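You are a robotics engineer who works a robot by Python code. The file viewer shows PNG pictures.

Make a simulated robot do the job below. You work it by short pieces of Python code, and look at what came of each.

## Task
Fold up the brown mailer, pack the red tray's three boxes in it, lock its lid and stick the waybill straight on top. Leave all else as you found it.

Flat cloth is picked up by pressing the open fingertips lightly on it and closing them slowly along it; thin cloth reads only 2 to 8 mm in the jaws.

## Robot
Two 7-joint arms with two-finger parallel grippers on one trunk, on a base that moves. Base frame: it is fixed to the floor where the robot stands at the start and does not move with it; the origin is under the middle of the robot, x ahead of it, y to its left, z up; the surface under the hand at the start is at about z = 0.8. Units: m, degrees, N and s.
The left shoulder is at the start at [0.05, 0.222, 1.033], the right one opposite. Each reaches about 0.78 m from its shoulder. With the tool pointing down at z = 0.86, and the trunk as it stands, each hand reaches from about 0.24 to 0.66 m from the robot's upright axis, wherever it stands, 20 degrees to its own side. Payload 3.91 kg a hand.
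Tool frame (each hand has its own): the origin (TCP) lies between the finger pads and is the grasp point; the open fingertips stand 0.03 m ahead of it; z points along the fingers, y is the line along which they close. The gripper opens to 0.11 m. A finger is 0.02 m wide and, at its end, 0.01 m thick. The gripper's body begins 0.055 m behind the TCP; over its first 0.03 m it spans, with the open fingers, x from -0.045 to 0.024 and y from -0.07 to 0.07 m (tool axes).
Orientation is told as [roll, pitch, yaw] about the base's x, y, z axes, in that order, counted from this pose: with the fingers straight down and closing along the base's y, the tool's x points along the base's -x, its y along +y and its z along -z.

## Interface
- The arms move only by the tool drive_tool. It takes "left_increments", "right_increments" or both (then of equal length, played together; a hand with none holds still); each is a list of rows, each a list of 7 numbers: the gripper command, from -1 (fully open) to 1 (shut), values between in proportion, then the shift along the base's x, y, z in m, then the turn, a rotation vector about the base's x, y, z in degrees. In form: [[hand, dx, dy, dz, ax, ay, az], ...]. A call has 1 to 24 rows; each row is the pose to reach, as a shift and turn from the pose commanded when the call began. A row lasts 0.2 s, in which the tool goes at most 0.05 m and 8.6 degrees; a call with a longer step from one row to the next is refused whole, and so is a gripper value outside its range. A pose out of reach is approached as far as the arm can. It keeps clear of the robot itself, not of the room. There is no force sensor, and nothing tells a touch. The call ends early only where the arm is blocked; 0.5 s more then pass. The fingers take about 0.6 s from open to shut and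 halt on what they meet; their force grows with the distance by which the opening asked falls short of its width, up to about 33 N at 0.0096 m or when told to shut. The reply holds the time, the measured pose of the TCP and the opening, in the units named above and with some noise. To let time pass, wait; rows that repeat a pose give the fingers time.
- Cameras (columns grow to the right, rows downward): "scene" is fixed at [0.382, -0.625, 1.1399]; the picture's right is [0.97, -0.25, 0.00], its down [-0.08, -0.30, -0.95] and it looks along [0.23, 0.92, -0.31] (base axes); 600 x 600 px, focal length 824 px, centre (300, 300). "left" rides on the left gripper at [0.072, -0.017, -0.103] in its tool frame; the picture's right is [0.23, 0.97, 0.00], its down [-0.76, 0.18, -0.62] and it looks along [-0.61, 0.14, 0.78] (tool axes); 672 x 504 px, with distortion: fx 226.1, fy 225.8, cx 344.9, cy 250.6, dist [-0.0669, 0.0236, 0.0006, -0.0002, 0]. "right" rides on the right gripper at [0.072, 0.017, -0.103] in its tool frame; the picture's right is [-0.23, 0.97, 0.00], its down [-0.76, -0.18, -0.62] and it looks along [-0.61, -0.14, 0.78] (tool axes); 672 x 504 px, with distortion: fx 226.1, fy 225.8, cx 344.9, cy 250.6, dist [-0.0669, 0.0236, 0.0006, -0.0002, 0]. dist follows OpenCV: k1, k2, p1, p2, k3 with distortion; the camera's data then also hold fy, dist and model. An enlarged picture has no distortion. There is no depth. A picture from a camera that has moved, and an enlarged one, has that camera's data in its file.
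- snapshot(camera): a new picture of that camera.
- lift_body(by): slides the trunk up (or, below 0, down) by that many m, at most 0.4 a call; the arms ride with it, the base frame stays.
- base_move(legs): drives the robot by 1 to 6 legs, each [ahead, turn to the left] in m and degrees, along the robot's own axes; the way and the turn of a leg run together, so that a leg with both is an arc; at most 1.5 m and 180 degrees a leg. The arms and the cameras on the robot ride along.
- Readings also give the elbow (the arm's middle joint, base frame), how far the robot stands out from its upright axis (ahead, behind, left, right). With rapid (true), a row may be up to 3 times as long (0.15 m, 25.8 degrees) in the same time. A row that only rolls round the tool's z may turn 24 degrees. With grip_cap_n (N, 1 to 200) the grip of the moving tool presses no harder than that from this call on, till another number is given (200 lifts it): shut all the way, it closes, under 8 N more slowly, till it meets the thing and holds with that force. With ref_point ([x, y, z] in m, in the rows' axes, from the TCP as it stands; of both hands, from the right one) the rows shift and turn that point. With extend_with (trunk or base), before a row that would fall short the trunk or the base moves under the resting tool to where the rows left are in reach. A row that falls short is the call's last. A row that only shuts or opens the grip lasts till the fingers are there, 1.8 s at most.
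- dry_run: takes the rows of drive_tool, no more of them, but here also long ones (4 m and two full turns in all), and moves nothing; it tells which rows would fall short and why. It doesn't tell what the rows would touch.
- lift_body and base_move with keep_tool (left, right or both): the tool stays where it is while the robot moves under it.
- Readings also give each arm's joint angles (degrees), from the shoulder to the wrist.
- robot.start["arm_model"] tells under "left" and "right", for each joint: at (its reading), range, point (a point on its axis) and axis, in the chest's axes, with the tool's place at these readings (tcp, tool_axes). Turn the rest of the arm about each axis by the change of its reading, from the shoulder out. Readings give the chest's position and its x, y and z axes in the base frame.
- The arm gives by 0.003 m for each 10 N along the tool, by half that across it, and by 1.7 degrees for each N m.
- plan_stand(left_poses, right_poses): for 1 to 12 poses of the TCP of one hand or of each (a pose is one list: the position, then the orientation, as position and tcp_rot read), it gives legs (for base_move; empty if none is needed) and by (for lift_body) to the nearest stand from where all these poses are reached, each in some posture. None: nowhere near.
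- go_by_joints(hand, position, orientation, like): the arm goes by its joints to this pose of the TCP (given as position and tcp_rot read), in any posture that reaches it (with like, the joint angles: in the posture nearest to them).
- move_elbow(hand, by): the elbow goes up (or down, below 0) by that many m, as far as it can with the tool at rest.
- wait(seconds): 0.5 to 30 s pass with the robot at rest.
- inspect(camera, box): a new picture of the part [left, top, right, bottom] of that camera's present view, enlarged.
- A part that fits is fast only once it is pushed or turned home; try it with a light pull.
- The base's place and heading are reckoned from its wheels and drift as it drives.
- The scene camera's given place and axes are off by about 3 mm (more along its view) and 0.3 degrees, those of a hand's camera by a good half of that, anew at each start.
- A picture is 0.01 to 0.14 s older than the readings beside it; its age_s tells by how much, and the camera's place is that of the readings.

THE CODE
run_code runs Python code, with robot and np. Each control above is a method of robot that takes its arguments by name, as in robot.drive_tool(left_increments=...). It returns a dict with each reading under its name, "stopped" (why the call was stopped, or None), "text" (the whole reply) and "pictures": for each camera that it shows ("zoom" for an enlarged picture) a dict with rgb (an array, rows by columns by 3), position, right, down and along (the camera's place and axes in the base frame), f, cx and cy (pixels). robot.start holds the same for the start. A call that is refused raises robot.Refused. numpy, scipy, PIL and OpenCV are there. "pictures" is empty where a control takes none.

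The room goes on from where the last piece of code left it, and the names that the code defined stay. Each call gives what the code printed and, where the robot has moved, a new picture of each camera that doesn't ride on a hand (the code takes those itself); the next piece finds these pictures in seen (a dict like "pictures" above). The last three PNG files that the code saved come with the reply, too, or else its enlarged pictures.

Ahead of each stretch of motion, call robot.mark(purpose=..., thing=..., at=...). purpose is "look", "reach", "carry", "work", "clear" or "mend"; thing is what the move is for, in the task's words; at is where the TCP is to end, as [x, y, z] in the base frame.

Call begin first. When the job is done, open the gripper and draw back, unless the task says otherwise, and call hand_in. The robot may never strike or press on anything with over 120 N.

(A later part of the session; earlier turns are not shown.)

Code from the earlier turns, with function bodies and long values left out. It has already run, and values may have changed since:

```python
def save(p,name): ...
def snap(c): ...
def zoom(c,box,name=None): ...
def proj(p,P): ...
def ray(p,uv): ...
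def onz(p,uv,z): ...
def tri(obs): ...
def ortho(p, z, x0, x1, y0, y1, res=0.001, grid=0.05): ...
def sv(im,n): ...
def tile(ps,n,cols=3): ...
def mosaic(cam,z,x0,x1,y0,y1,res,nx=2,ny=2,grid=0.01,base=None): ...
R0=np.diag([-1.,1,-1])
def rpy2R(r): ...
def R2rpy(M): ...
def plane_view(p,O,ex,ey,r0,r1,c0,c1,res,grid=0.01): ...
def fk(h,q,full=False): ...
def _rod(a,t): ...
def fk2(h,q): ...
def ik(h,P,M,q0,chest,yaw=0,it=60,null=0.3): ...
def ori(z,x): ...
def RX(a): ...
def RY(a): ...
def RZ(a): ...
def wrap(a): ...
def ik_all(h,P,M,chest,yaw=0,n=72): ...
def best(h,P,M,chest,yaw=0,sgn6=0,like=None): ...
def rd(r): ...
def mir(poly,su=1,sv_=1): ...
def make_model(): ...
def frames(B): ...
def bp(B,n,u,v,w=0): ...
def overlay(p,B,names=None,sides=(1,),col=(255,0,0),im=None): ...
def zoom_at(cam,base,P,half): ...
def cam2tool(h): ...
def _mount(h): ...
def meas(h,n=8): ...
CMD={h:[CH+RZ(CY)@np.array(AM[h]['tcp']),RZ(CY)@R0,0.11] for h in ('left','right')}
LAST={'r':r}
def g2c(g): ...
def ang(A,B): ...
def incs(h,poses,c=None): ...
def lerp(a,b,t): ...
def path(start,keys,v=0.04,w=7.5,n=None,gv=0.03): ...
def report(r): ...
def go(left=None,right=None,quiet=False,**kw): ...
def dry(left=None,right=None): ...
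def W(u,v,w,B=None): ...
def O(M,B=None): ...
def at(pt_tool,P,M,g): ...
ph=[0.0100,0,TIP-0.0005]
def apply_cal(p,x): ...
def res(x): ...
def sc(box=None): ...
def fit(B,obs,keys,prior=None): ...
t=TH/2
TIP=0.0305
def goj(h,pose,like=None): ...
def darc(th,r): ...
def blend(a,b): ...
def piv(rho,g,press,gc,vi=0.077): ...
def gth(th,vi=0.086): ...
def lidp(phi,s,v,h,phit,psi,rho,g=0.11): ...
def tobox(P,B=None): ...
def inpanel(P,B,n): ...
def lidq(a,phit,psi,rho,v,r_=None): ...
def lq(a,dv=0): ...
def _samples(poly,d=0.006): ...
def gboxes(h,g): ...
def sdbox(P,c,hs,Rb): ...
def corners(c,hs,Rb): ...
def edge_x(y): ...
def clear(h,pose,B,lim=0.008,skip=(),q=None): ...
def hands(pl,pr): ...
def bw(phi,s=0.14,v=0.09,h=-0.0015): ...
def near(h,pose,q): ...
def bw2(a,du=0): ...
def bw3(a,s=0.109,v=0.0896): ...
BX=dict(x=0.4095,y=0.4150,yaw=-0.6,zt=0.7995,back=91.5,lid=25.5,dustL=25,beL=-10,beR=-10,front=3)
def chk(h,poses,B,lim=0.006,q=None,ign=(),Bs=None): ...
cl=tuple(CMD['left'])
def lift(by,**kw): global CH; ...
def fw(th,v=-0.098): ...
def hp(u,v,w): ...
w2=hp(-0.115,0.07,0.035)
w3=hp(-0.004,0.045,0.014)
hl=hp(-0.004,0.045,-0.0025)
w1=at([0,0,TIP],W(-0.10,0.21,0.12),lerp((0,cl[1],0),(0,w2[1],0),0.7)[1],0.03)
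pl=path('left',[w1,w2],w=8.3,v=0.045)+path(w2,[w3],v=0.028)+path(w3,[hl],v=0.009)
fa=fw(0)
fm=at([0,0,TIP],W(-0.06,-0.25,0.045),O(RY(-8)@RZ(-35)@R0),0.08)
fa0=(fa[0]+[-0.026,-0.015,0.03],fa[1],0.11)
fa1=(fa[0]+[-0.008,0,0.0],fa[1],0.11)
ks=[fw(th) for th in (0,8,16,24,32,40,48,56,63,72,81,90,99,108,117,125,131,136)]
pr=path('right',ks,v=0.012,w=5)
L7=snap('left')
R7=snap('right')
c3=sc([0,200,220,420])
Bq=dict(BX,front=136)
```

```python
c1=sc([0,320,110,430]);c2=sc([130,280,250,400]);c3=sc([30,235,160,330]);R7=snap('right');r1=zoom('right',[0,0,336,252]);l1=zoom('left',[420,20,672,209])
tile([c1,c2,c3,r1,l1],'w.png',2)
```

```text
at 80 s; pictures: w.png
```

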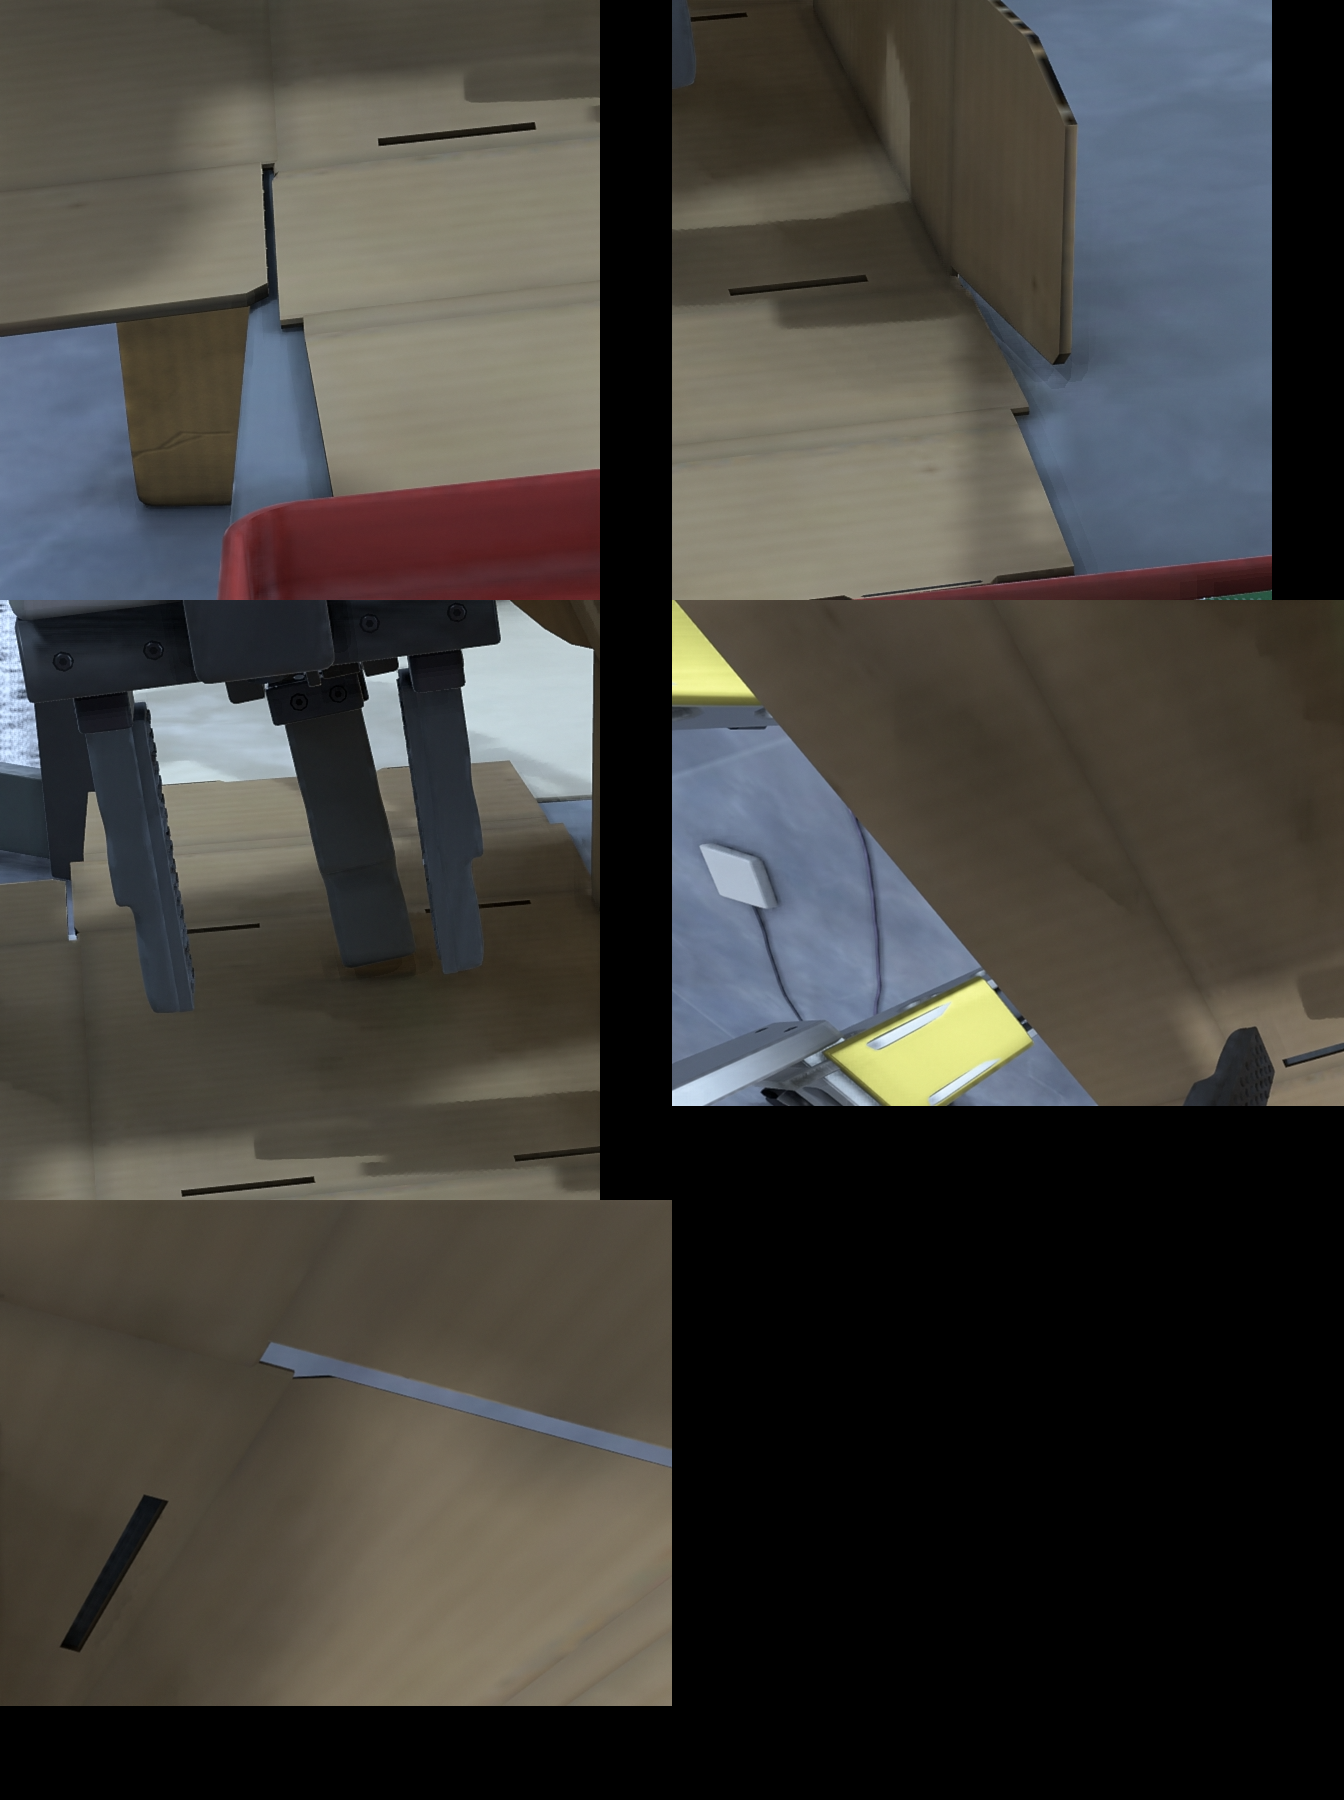

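```python
ob=[(c1,(280,319),'base',(-.0795,-.2015,t)),(c1,(262,164),'base',(-.0805,-.1155,t)),(c1,(379,139),'base',(-.057,-.110,t)),(c2,(402,567),'base',(.0725,-.2875,t)),(c2,(357,407),'base',(.0795,-.2015,t)),
(c3,(88,192),'base',(-.0725,.2875,t)),(c3,(509,161),'base',(.0725,.2875,t)),(l1,(260,160),'base',(-.078,.1155,t))]
BX=fit(BX,ob,['x','y','yaw'])
R7=snap('right');tile([overlay(R7,dict(BX,front=3)),overlay(R7,dict(BX,front=10))],'w.png',2)
print(tobox(CMD['left'][0]+CMD['left'][1]@np.array(ph)))
```

```text
{'x': np.float64(0.4125), 'y': np.float64(0.398), 'yaw': np.float64(2.0499)} res mm [[-0.9, -0.5], [-0.3, -1.0], [-0.6, -0.3], [0.2, -0.8], [-0.2, -0.9], [-2.3, 0.5], [-0.3, -0.0], [-5.7, 1.7]]
[-0.0044  0.0622 -0.0025]
at 80 s; pictures: w.png
```

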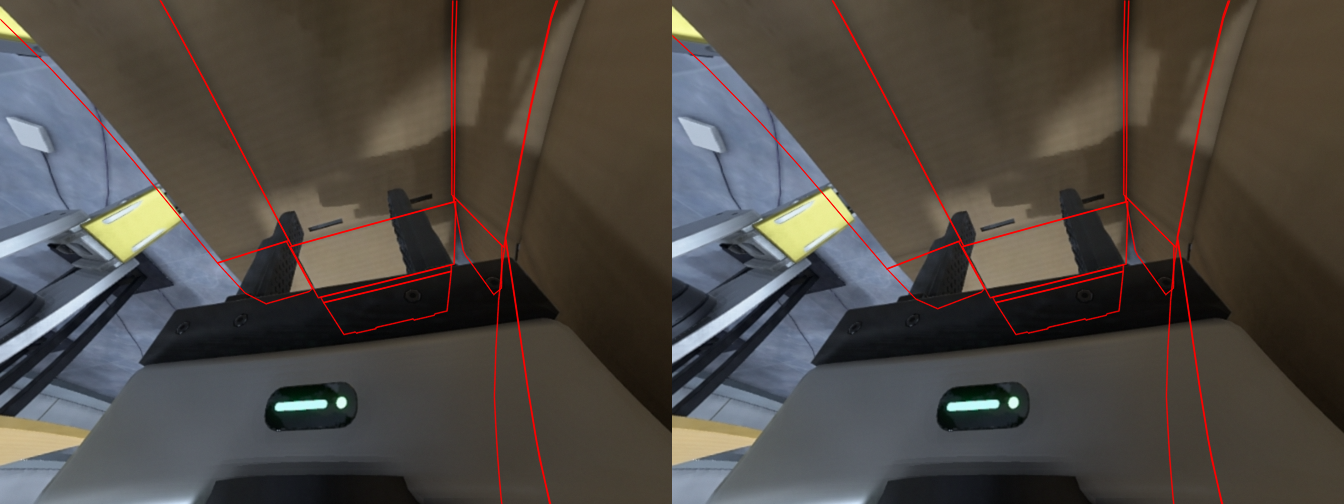

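```python
def fw(th,v=-0.082):
    beta=np.interp(th,[0,55,110,137],[31,28,6,4]);g=np.interp(th,[0,70,115],[0.11,0.11,0.06])
    M=O(RY(-beta)@RZ(-90)@R0);c,s=np.cos(np.radians(th)),np.sin(np.radians(th))
    rr=0.0745 if th<62 else np.interp(th,[62,100],[0.048,0.056]);back=0.027 if th<62 else 0.0
    return at([0,-g/2,TIP-back],W(-0.078-rr*c-0.0015*s,v,0.0015+rr*s-0.0015*c),M,g)
fa=fw(0);fa0=(fa[0]+[-0.028,0,0.036],fa[1],0.11);fa1=(fa[0]+[-0.006,0,0.0],fa[1],0.11)
pr=path('right',[fa0,fa1],w=8,v=0.035);chk('right',pr,dict(BX,front=2,back=86));dry(right=pr)
robot.mark(purpose='mend',thing='brown mailer',at=fa1[0].tolist())
r=go(right=pr)
R7=snap('right');r1=zoom('right',[180,150,380,300])
tile([overlay(R7,dict(BX,front=1)),r1],'w.png',2)
```

```text
right 3 [  63.   32. -114.  139. -163.   96.   21.] [('f-tip', 'front', 6)]
right 4 [  69.   29. -123.  133. -162.   88.   27.] [('f-tip', 'front', 5), ('f-mid', 'front', 5)]
dry 5 every row is in reach
NOTE ["right joints allow a turn about the tool's z of: [150.0, -230.0]"]
t 81.5 stopped: None
  left [0.4155 0.4672 0.834 ] [-8.7, -8.4, 0.9] gap 0.0002 dP mm [3.8 2.3 5.8] dR [ 0.4 -0.5  0.3] q [ 47  29 -71 105  48 -83  69]
  right [0.3003 0.3109 0.8309] [31.3, -0.1, -87.8] gap 0.1097 dP mm [-2.1 -1.3  0.1] dR [-0.1 -0.3  0.2] q [  66   31 -121  133 -165   89   25]
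  chest [0.0144, 0.4105, 1.1899]
at 81 s; pictures: scene, w.png
```

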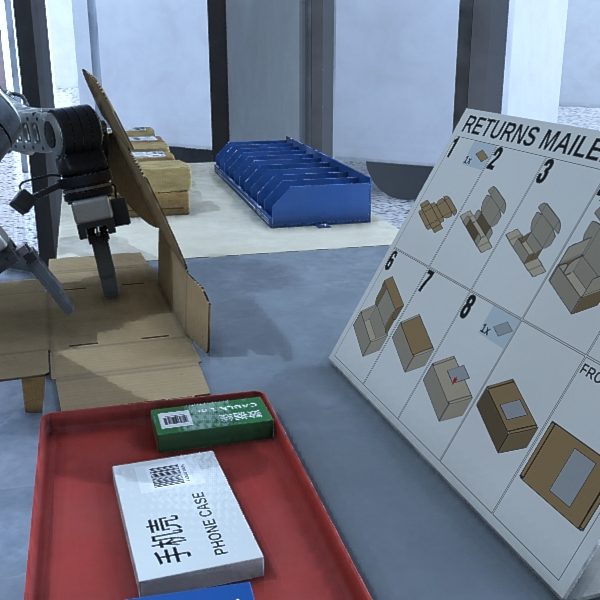

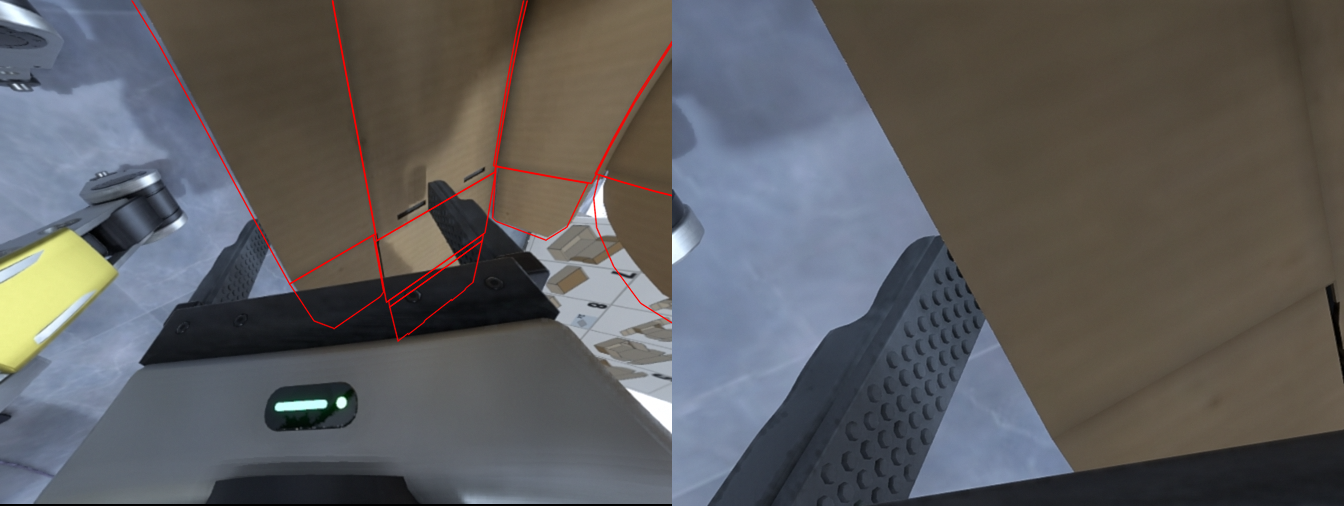

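```python
ks=[fw(th) for th in (0,8,16,24,32,40,48,56)]
ks=[(k[0]+[0.002,0,0],k[1],k[2]) for k in ks]
pr=path('right',ks,v=0.010,w=5)
robot.mark(purpose='work',thing='brown mailer',at=pr[-1][0].tolist())
r=go(right=pr)
R7=snap('right');c3=sc([0,200,220,420]);Bq=dict(BX,front=56)
tile([overlay(R7,Bq),overlay(c3,Bq)],'w.png',2)
```

```text
NOTE ["right joints allow a turn about the tool's z of: [190.0, -230.0]"]
t 83.4 stopped: None
  left [0.4161 0.4654 0.8335] [-9.1, -8.6, 0.6] gap 0.0 dP mm [4.4 0.5 5.3] dR [-0.  -0.7 -0.1] q [ 47  29 -71 105  48 -83  69]
  right [0.3405 0.3121 0.8905] [27.0, -0.3, -87.6] gap 0.11 dP mm [-3.2 -1.3 -0. ] dR [-0.3  0.6  0.3] q [  77   34 -111  135 -144   86   16]
  chest [0.0134, 0.4098, 1.1876]
at 83 s; pictures: scene, w.png
```

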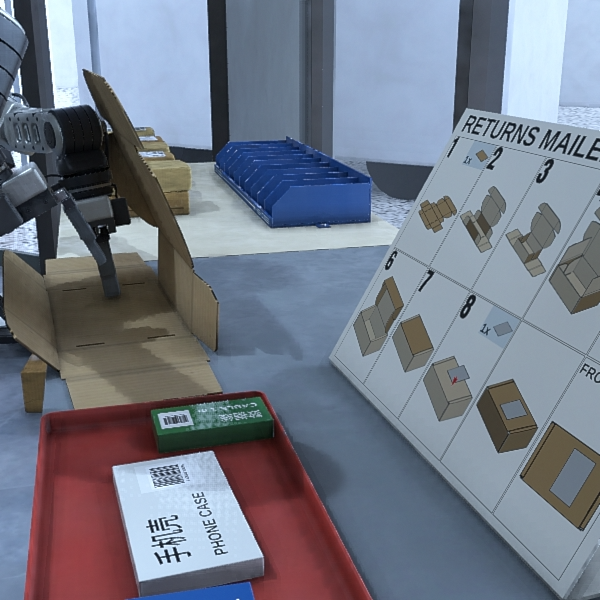

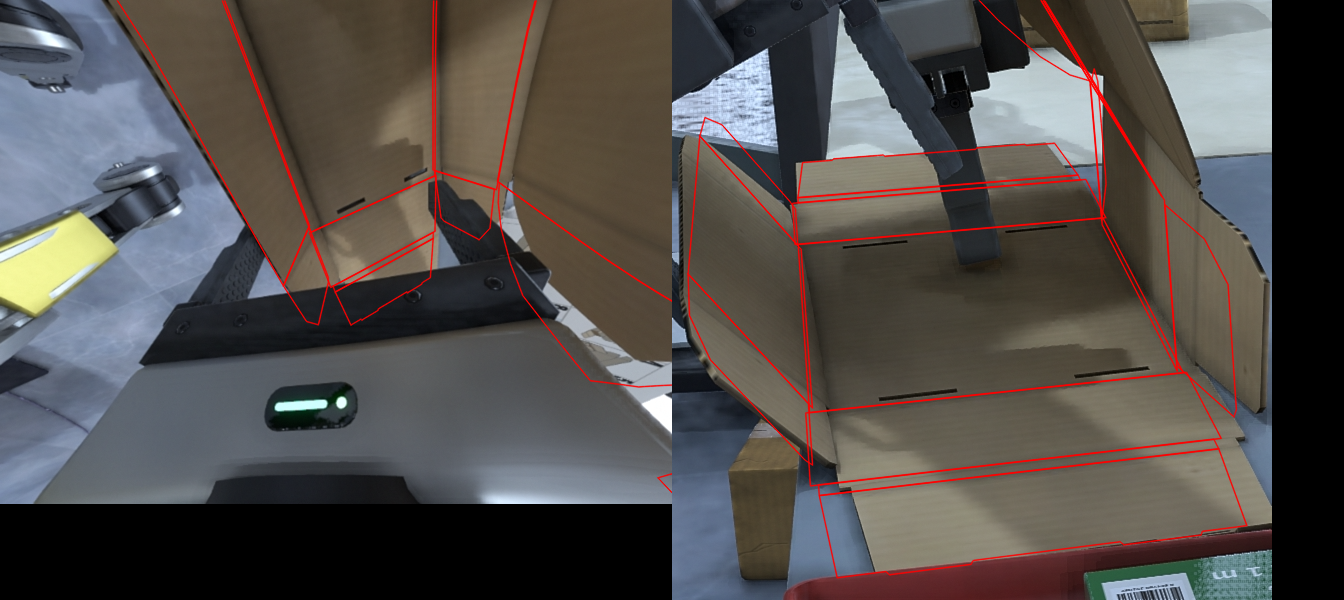

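```python
c1=sc([0,290,130,420]);c2=sc([130,280,250,400]);c3=sc([0,235,160,330])
tile([c1,c2,c3],'w.png',3)
```

```text
at 83 s; pictures: w.png
```

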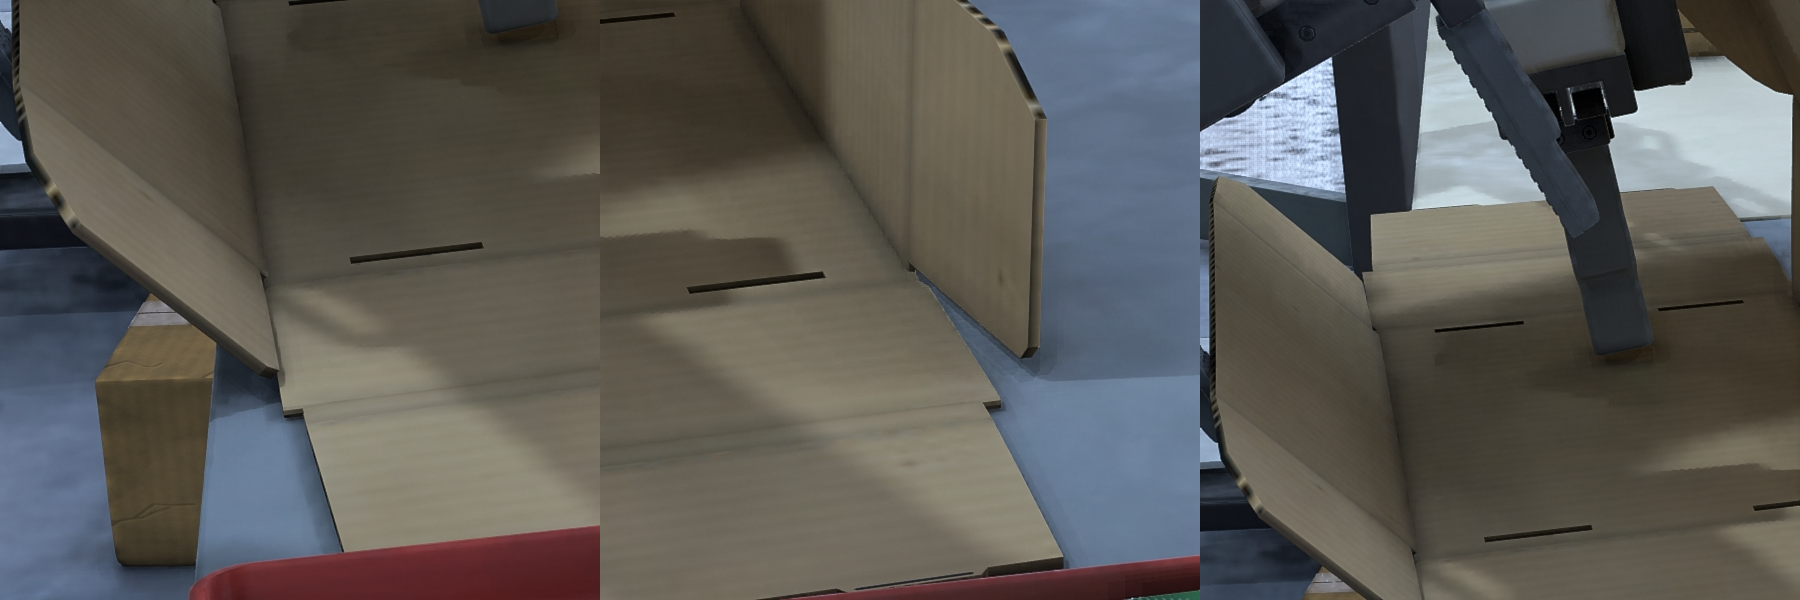

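```python
ob=[(c1,(283,410),'base',(-.0795,-.2015,t)),(c1,(350,257),'base',(-.057,-.110,t)),(c2,(462,556),'base',(.0725,-.2875,t)),(c2,(400,400),'base',(.0795,-.2015,t)),
(c3,(171,214),'base',(-.0725,.2875,t)),(c3,(513,187),'base',(.0725,.2875,t)),(c1,(78,221),'front',(-.139,-.1875,t))]
BX=fit(dict(BX,front=45),ob,['x','y','yaw','front'])
tipR=CMD['right'][0]+CMD['right'][1]@np.array([0,-0.055,TIP]);print(tobox(tipR),inpanel(tipR,BX,'front'))
vf=tobox(tipR)[1]
def fw2(th):
    beta=np.interp(th,[50,75,100,137],[25,12,3,3]);g=np.interp(th,[70,115],[0.11,0.06])
    M=O(RY(-beta)@RZ(-91)@R0);c,s=np.cos(np.radians(th)),np.sin(np.radians(th))
    # height of the tip follows radius 0.060; pad must not cut the wall's top edge
    rr=0.060;tip=np.array([-0.078-rr*c-0.0015*s,0.0015+rr*s-0.0015*c]);top=np.array([-0.078-0.0755*c-0.0015*s,0.0015+0.0755*s-0.0015*c])
    tip[0]=min(tip[0],top[0]+(top[1]-tip[1])*np.tan(np.radians(beta)))
    return at([0,-g/2,TIP],W(tip[0],vf,tip[1]),M,g)
ks=[fw2(th) for th in (54,63,72,81,90,99,108,117,125,131,136)]
hl2=(CMD['left'][0]+[0.002,0,-0.003],CMD['left'][1],0.0)
print(min(hands(hl2,k) for k in ks))
pr=[tuple(CMD['right'])]+path('right',ks,v=0.010,w=5);dry([hl2],pr)
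robot.mark(purpose='work',thing='brown mailer',at=pr[-1][0].tolist())
r=go([hl2],pr)
R7=snap('right');L7=snap('left');c3=sc([0,200,220,420]);Bq=dict(BX,front=136)
tile([overlay(R7,Bq),overlay(L7,Bq),overlay(c3,Bq),c3],'w.png',2)
```

```text
{'x': np.float64(0.4169), 'y': np.float64(0.3961), 'yaw': np.float64(3.6842), 'front': np.float64(47.7695)} res mm [[-0.7, -0.5], [-0.1, -0.0], [0.3, -0.2], [0.1, -0.6], [-0.7, 1.2], [1.4, 0.3], [0.2, 0.2]]
[-0.1129 -0.0769  0.0385] [-0.1288 -0.0769 -0.001 ]
(np.float64(0.023), 'right', 'cam', 'wrist')
dry 10 every row is in reach
NOTE ["left joints allow a turn about the tool's z of: [270.0, -140.0]", "right joints allow a turn about the tool's z of: [210.0, -160.0]"]
t 85.7 stopped: None
  left [0.4168 0.4644 0.8336] [-9.4, -8.5, 0.6] gap 0.0 dP mm [ 3.1 -0.5  8.4] dR [-0.3 -0.6 -0.1] q [ 47  29 -71 105  48 -82  68]
  right [0.4133 0.3183 0.8782] [2.8, 0.4, -87.2] gap 0.0597 dP mm [-1.  -0.1  2.4] dR [0.3 0.2 0.1] q [  80   31 -102  106 -106   75  -15]
  chest [0.014, 0.4105, 1.1894]
at 86 s; pictures: scene, w.png
```

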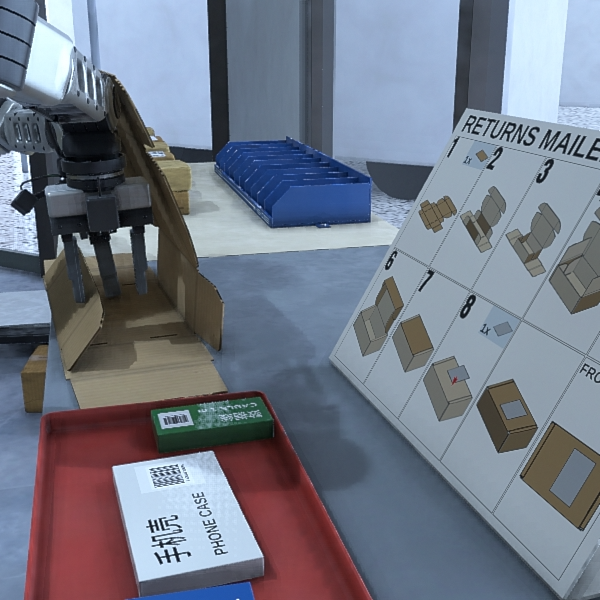

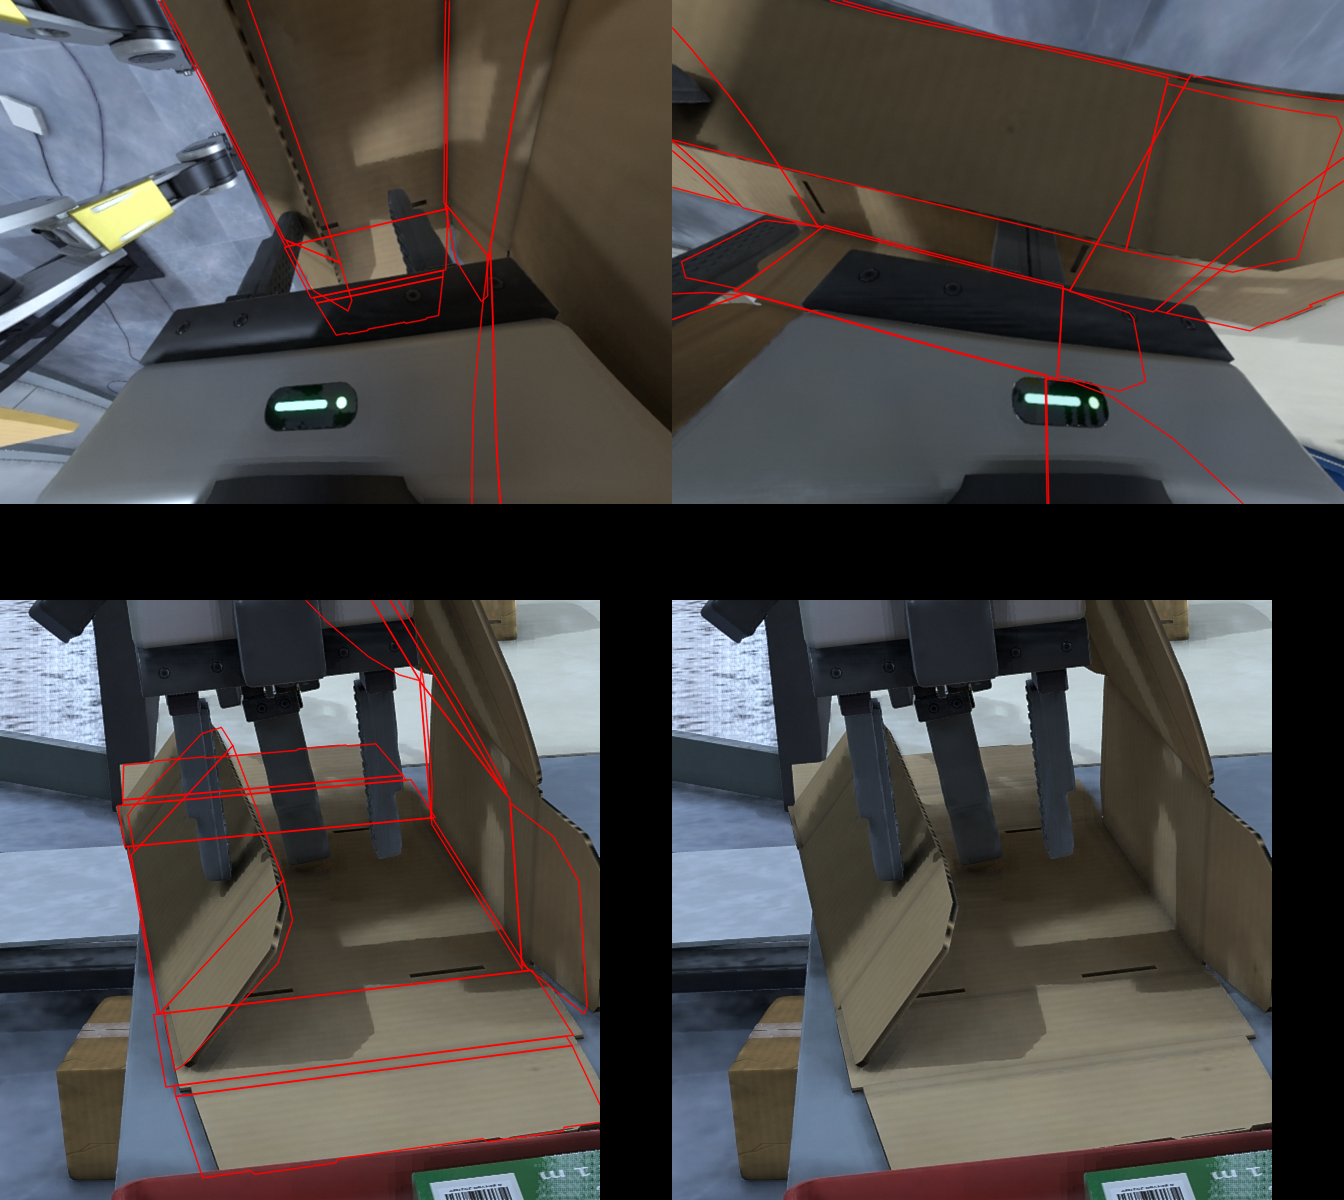

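```python
k=fw2(141);pr=[k]*8
r=go(right=pr,quiet=True);report(r)
c3=sc([30,230,170,400]);
BX.update(x=0.4185,y=0.396,yaw=4.3)
Mr=O(RZ(-90)@R0)
def earF(d,g,rr=0.05,w=0.022,wall=0):
    e=np.array([np.sin(np.radians(d)),-np.cos(np.radians(d))]);n=np.array([e[1],-e[0]])
    c=np.array([-0.078+wall,-0.1155])+rr*e+(0.0015+0.007*abs(n[0])+0.0115*abs(n[1]))*n
    return at([0,g/2+0.007,TIP],W(c[0],c[1],w),O(RZ(-90)@R0),g)
b0=at([0,-0.03,TIP],W(-0.075,-0.085,0.062),Mr,0.06);b1=at([0,-0.03,TIP],W(-0.112,-0.10,0.07),Mr,0.06);b2=at([0,-0.03,TIP],W(-0.118,-0.115,0.092),Mr,0.06)
b3=earF(0,0.06,w=0.092,wall=-0.03)
pr=path('right',[b0,b1,b2,b3],v=0.025);chk('right',pr,dict(BX,front=80,back=86),ign=[('f-','front')])
robot.mark(purpose='reach',thing='brown mailer',at=b3[0].tolist())
r=go(right=pr)
c1=sc([0,230,150,420]);c2=sc([130,280,250,400]);R7=snap('right')
tile([c3,c1,c2,overlay(R7,dict(BX,front=80))],'w.png',2)
```

```text
NOTE ["right joints allow a turn about the tool's z of: [210.0, -160.0]"]
t 87.4 stopped: None
  left [0.4168 0.4644 0.8336] [-9.4, -8.5, 0.5] gap 0.0 dP mm [ 3.1 -0.5  8.4] dR [-0.3 -0.6 -0.2] q [ 47  29 -71 105  48 -82  68]
  right [0.4162 0.3186 0.8733] [2.8, 0.3, -87.4] gap 0.0597 dP mm [-1.7 -0.   1.3] dR [ 0.2  0.2 -0.1] q [  80   30 -102  104 -106   74  -16]
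  chest [0.014, 0.4104, 1.1893]
right 0 [  82.   32. -103.  109. -104.   76.  -14.] [('body', 'lid', 6), ('wrist', 'flap', -14), ('wrist', 'lockR', -6), ('fore', 'flap', -3), ('fore', 'lockR', 4)]
right 1 [  83.   34. -104.  114. -102.   76.  -13.] [('wrist', 'flap', 2), ('wrist', 'lockR', 4), ('fore', 'flap', 9), ('fore', 'lockR', 15)]
right 7 [  96.   56. -117.  141. -106.   74.   -9.] []
NOTE ["right joints allow a turn about the tool's z of: [180.0, -160.0]"]
t 89.5 stopped: None
  left [0.4168 0.4644 0.8335] [-9.4, -8.5, 0.5] gap 0.0 dP mm [ 3.1 -0.5  8.3] dR [-0.3 -0.6 -0.2] q [ 47  29 -71 105  48 -82  68]
  right [0.2764 0.2187 0.9225] [0.1, 0.2, -85.6] gap 0.0597 dP mm [-1.4 -0.8  0.5] dR [ 0.2 -0.1  0.1] q [  83   60 -104  142 -108   80  -11]
  chest [0.0144, 0.4105, 1.1893]
at 89 s; pictures: scene, w.png
```

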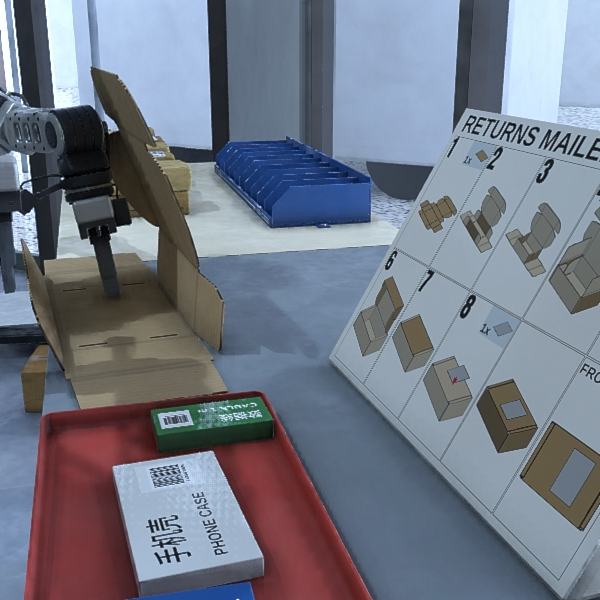

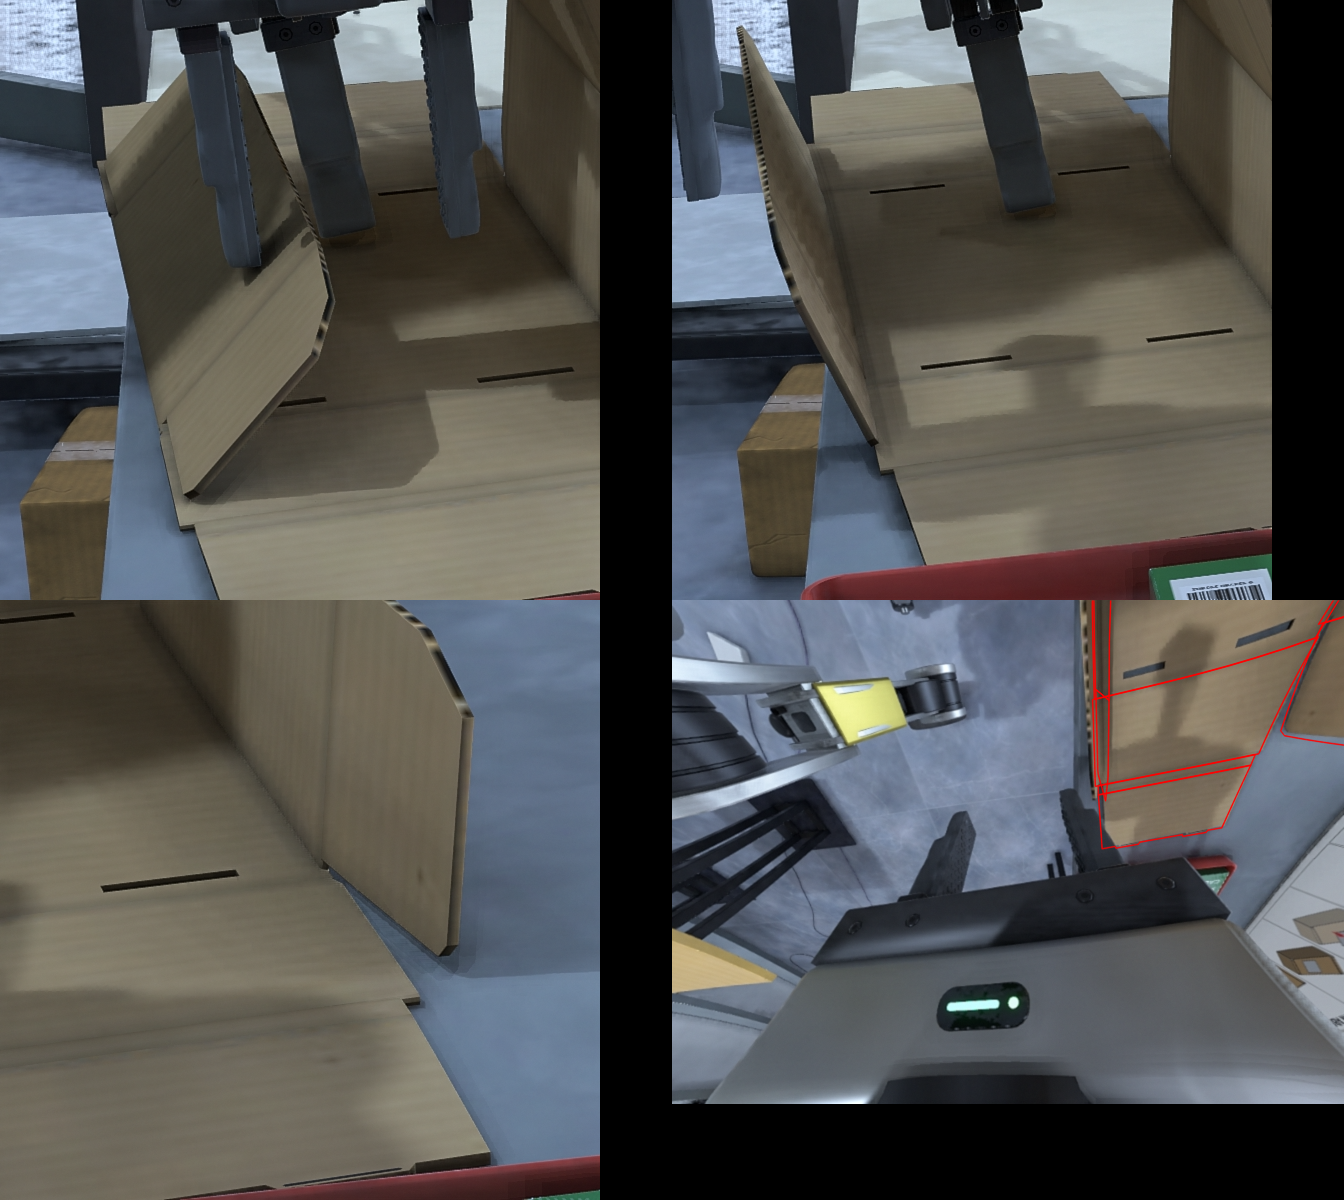

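```python
ob=[(c1,(206,470),'base',(-.0795,-.2015,t)),(c1,(249,365),'base',(-.057,-.110,t)),(c2,(488,552),'base',(.0725,-.2875,t)),(c2,(419,398),'base',(.0795,-.2015,t)),
(c1,(139,96),'base',(-.0725,.2875,t)),(c1,(427,71),'base',(.0725,.2875,t)),(c1,(122,289),'front',(-.139,-.1875,0)),(c1,(70,27),'front',(-.1515,.163,0)),(c2,(467,114),'beR',(.139,-.1875,0)),(c2,(448,350),'beR',(.085,-.1875,0))]
BX=fit(dict(BX,front=75),ob,['x','y','yaw','front','back','beR'])
Bo=fit(dict(BX,front=135),[(c3,(316,357),'feR',(-.139,-.1875,0)),(c3,(192,493),'feR',(-.085,-.1875,0))],['front','feR'])
```

```text
{'x': np.float64(0.4185), 'y': np.float64(0.3956), 'yaw': np.float64(4.4184), 'front': np.float64(70.1954), 'back': np.float64(83.5908), 'beR': np.float64(-9.2141)} res mm [[-0.4, -0.4], [-0.4, 0.2], [0.1, -0.3], [-0.2, -0.9], [-0.4, 0.4], [1.8, 0.3], [1.1, 4.6], [-0.5, -0.5], [-0.0, 0.7], [-0.0, -0.7]]
{'front': np.float64(135.7783), 'feR': np.float64(-0.3169)} res mm [[-0.5, 0.6], [0.2, -0.2]]
at 89 s; pictures: none, as the robot has not moved
```

```python
d0=earF(0,0.075,wall=-0.03)
ks=[d0]+[earF(d,0.075,wall=wl) for d,wl in ((5,-0.004),(20,0),(40,0),(60,0),(80,0),(100,0),(120,0))]
k135=earF(135,0.06,rr=0.05)
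def pinchF(g,v): return at([0,-g/2,TIP],W(-0.0805,v,0.022),Mr,g)
kp=pinchF(0.046,-0.086);kq=pinchF(0.036,-0.080)
print([tobox(k[0]+k[1]@np.array([0,-k[2]/2,TIP])).round(3) for k in (ks[-1],k135,kp)],[tobox(k[0]+k[1]@np.array([0,k[2]/2,TIP])).round(3) for k in (ks[-1],k135,kp,kq)])
pr=path('right',[d0],v=0.03)+path(d0,ks[1:]+[k135],v=0.013,gv=0.008)
print(len(pr),min(hands(tuple(CMD['left']),k) for k in pr+[kp,kq]));dry(right=pr+[kp,kq])
robot.mark(purpose='work',thing='brown mailer',at=k135[0].tolist())
r=go(right=pr)
c1=sc([0,230,170,420]);R7=snap('right');L7=snap('left');Bq=dict(BX,front=85,feR=130)
tile([c1,overlay(R7,Bq),overlay(L7,Bq)],'w.png',2)
```

```text
[array([-0.109, -0.103,  0.022]), array([-0.099, -0.09 ,  0.022]), array([-0.08 , -0.086,  0.022])] [array([-0.034, -0.103,  0.022]), array([-0.039, -0.09 ,  0.022]), array([-0.035, -0.086,  0.022]), array([-0.045, -0.08 ,  0.022])]
16 (np.float64(0.024), 'left', 'body', 'cam')
dry 18 every row is in reach
NOTE ["right joints allow a turn about the tool's z of: [190.0, -160.0]"]
t 93.2 stopped: None
  left [0.4168 0.4642 0.8336] [-9.3, -8.4, 0.5] gap 0.0 dP mm [ 3.1 -0.7  8.4] dR [-0.2 -0.5 -0.2] q [ 48  29 -72 105  49 -82  69]
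  right [0.3552 0.2999 0.8511] [0.2, -0.1, -85.6] gap 0.0603 dP mm [-1.1 -0.2 -0.9] dR [-0.1 -0.2 -0. ] q [  77   35 -106  116 -110   74  -11]
  chest [0.0131, 0.41, 1.1872]
at 93 s; pictures: scene, w.png
```

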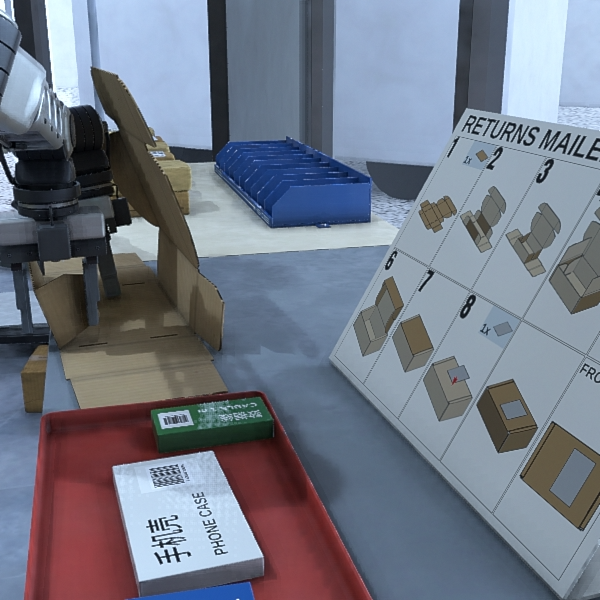

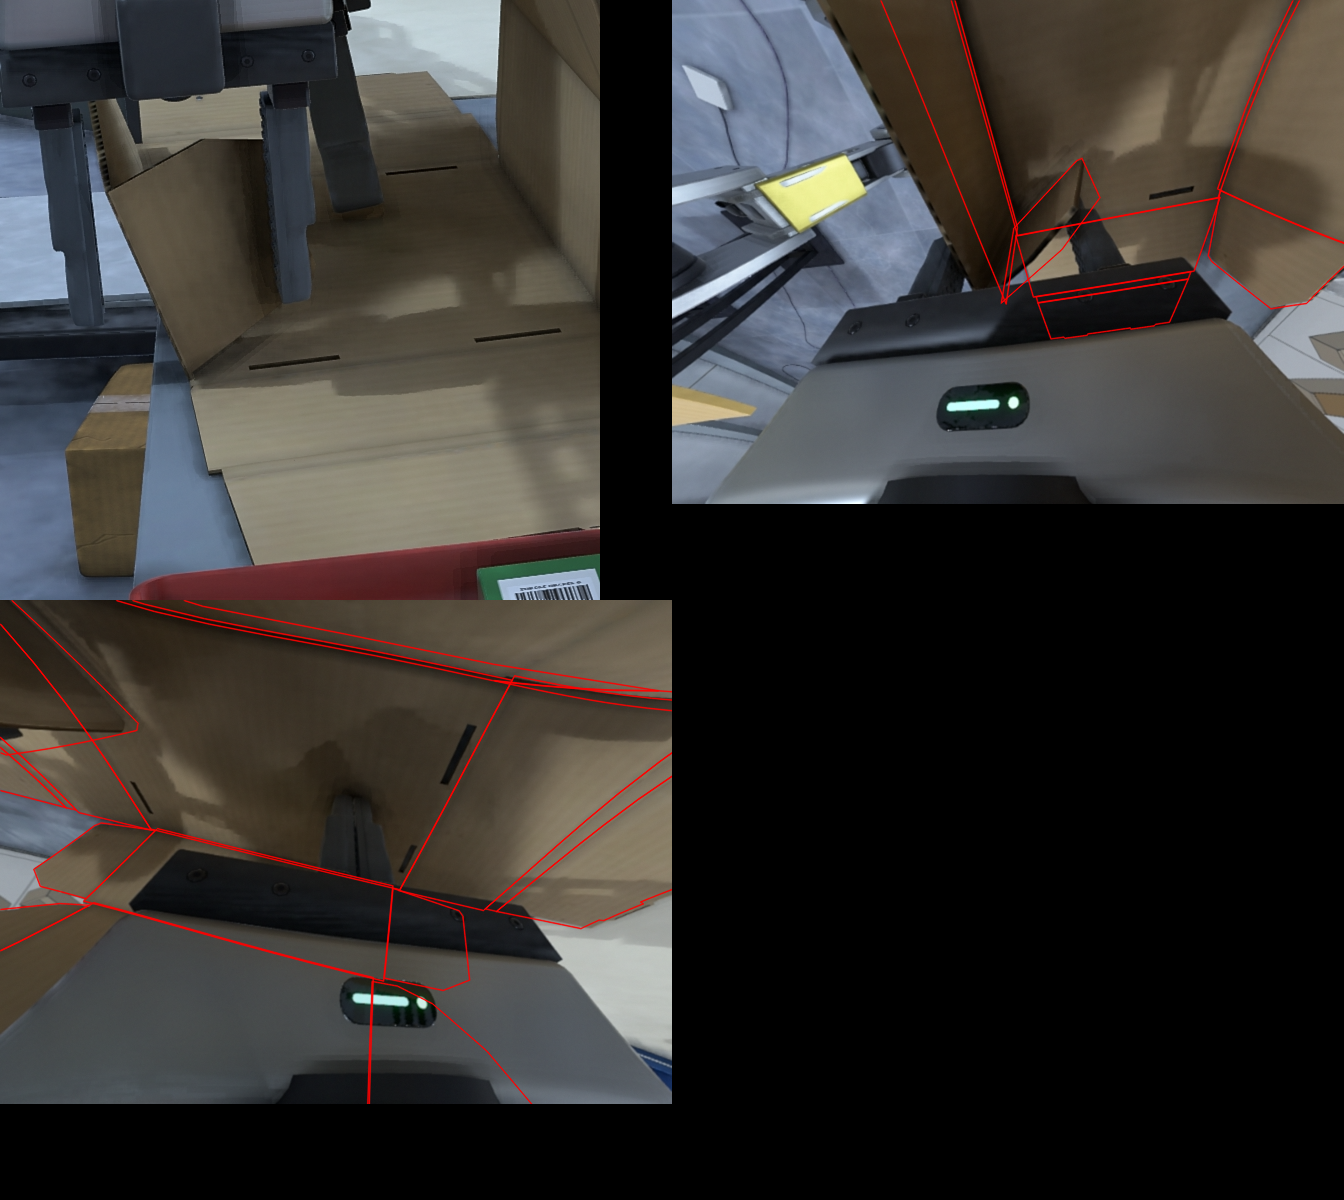

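```python
ks=[pinchF(0.05,-0.088),pinchF(0.04,-0.082),pinchF(0.031,-0.077),pinchF(0.023,-0.075),pinchF(0.023,-0.075)]
robot.mark(purpose='work',thing='brown mailer',at=ks[-1][0].tolist())
r=go(right=ks,grip_cap_n=12)
c1=sc([0,230,170,420]);R7=snap('right');L7=snap('left');Bq=dict(BX,front=90,feR=160)
tile([c1,overlay(R7,Bq),overlay(L7,Bq)],'w.png',2)
```

```text
NOTE ["right joints allow a turn about the tool's z of: [210.0, -170.0]"]
t 94.9 stopped: None
  left [0.4168 0.4642 0.8336] [-9.4, -8.4, 0.5] gap 0.0 dP mm [ 3.1 -0.7  8.4] dR [-0.3 -0.5 -0.2] q [ 48  29 -72 105  49 -82  69]
  right [0.3549 0.3143 0.8526] [0.2, 0.1, -85.8] gap 0.0374 dP mm [-0.5 -1.2  0.6] dR [ 0.1 -0.2 -0.1] q [  77   32 -105  114 -110   75   -9]
  chest [0.0131, 0.4101, 1.1872]
at 95 s; pictures: scene, w.png
```

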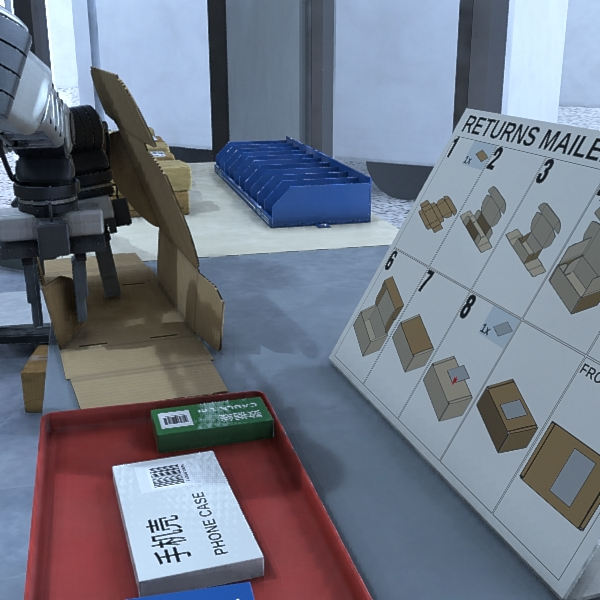

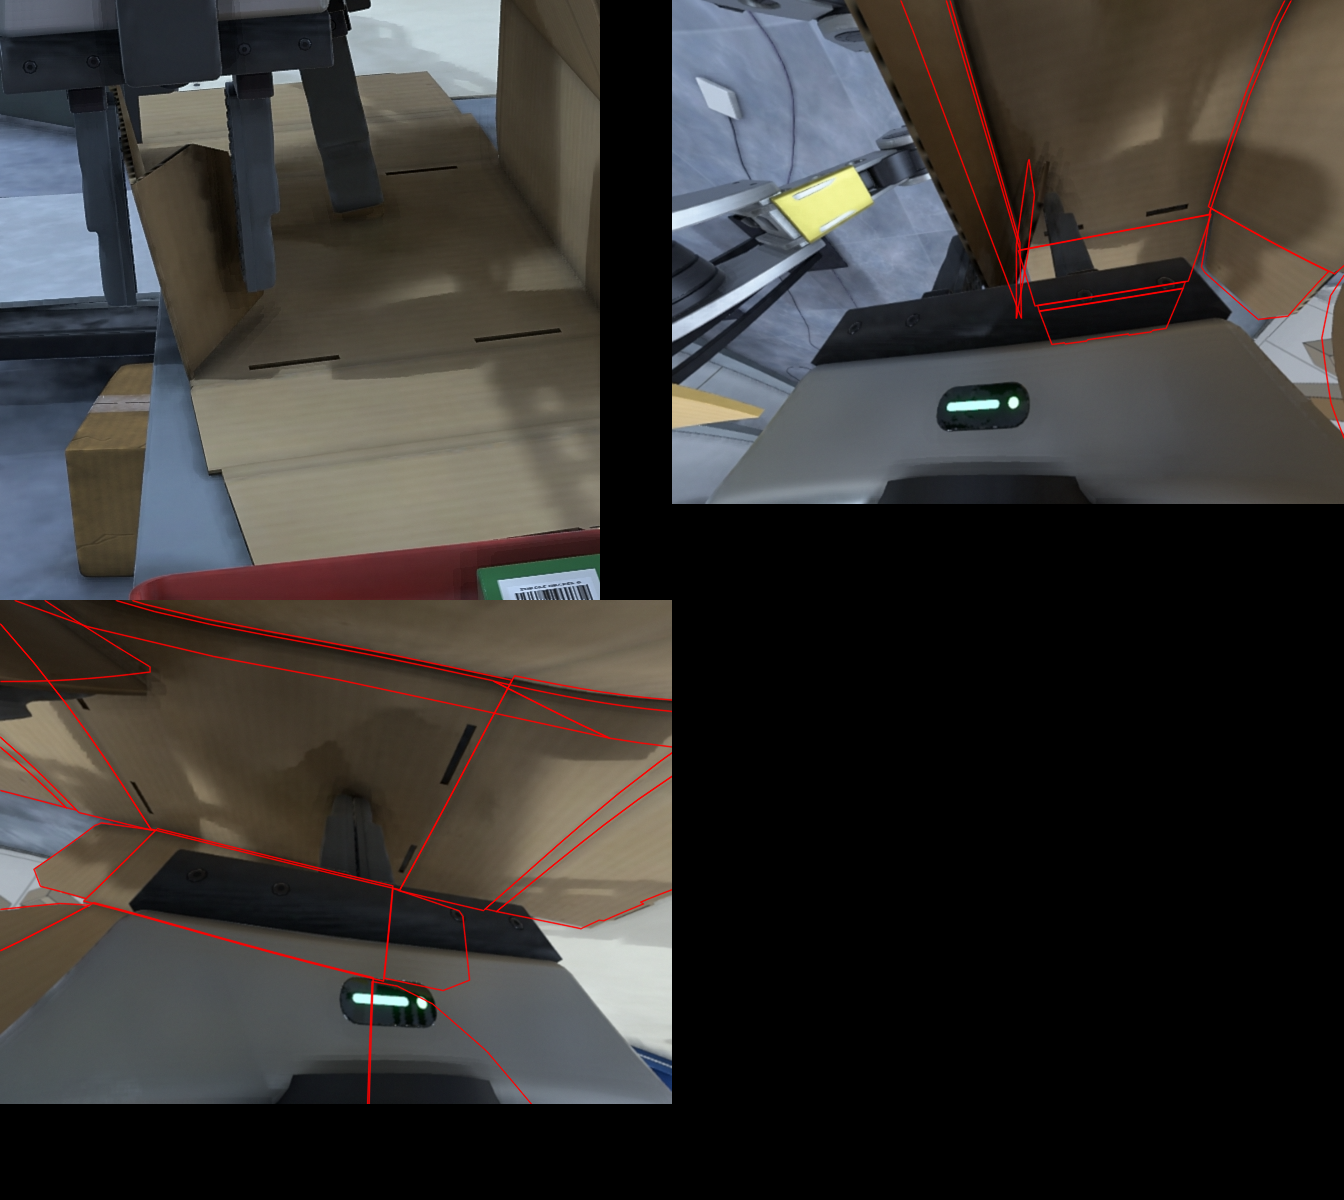

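```python
r=robot.wait(seconds=0.5);LAST['r']=r;report(r)
c1=sc([20,250,120,390]);L7=snap('left');l1=zoom('left',[0,20,220,185]);r1=zoom('right',[280,130,440,250])
tile([c1,l1,r1],'w.png',2)
```

```text
t 95.4 stopped: None
  left [0.4168 0.4642 0.8336] [-9.4, -8.4, 0.5] gap 0.0 dP mm [ 3.1 -0.7  8.4] dR [-0.3 -0.5 -0.2] q [ 48  29 -72 105  49 -82  69]
  right [0.3545 0.3143 0.8523] [-0.1, 0.3, -85.9] gap 0.0288 dP mm [-0.9 -1.2  0.3] dR [ 0.3  0.1 -0.2] q [  77   33 -105  114 -110   75   -9]
  chest [0.013, 0.4101, 1.1872]
at 95 s; pictures: scene, w.png
```

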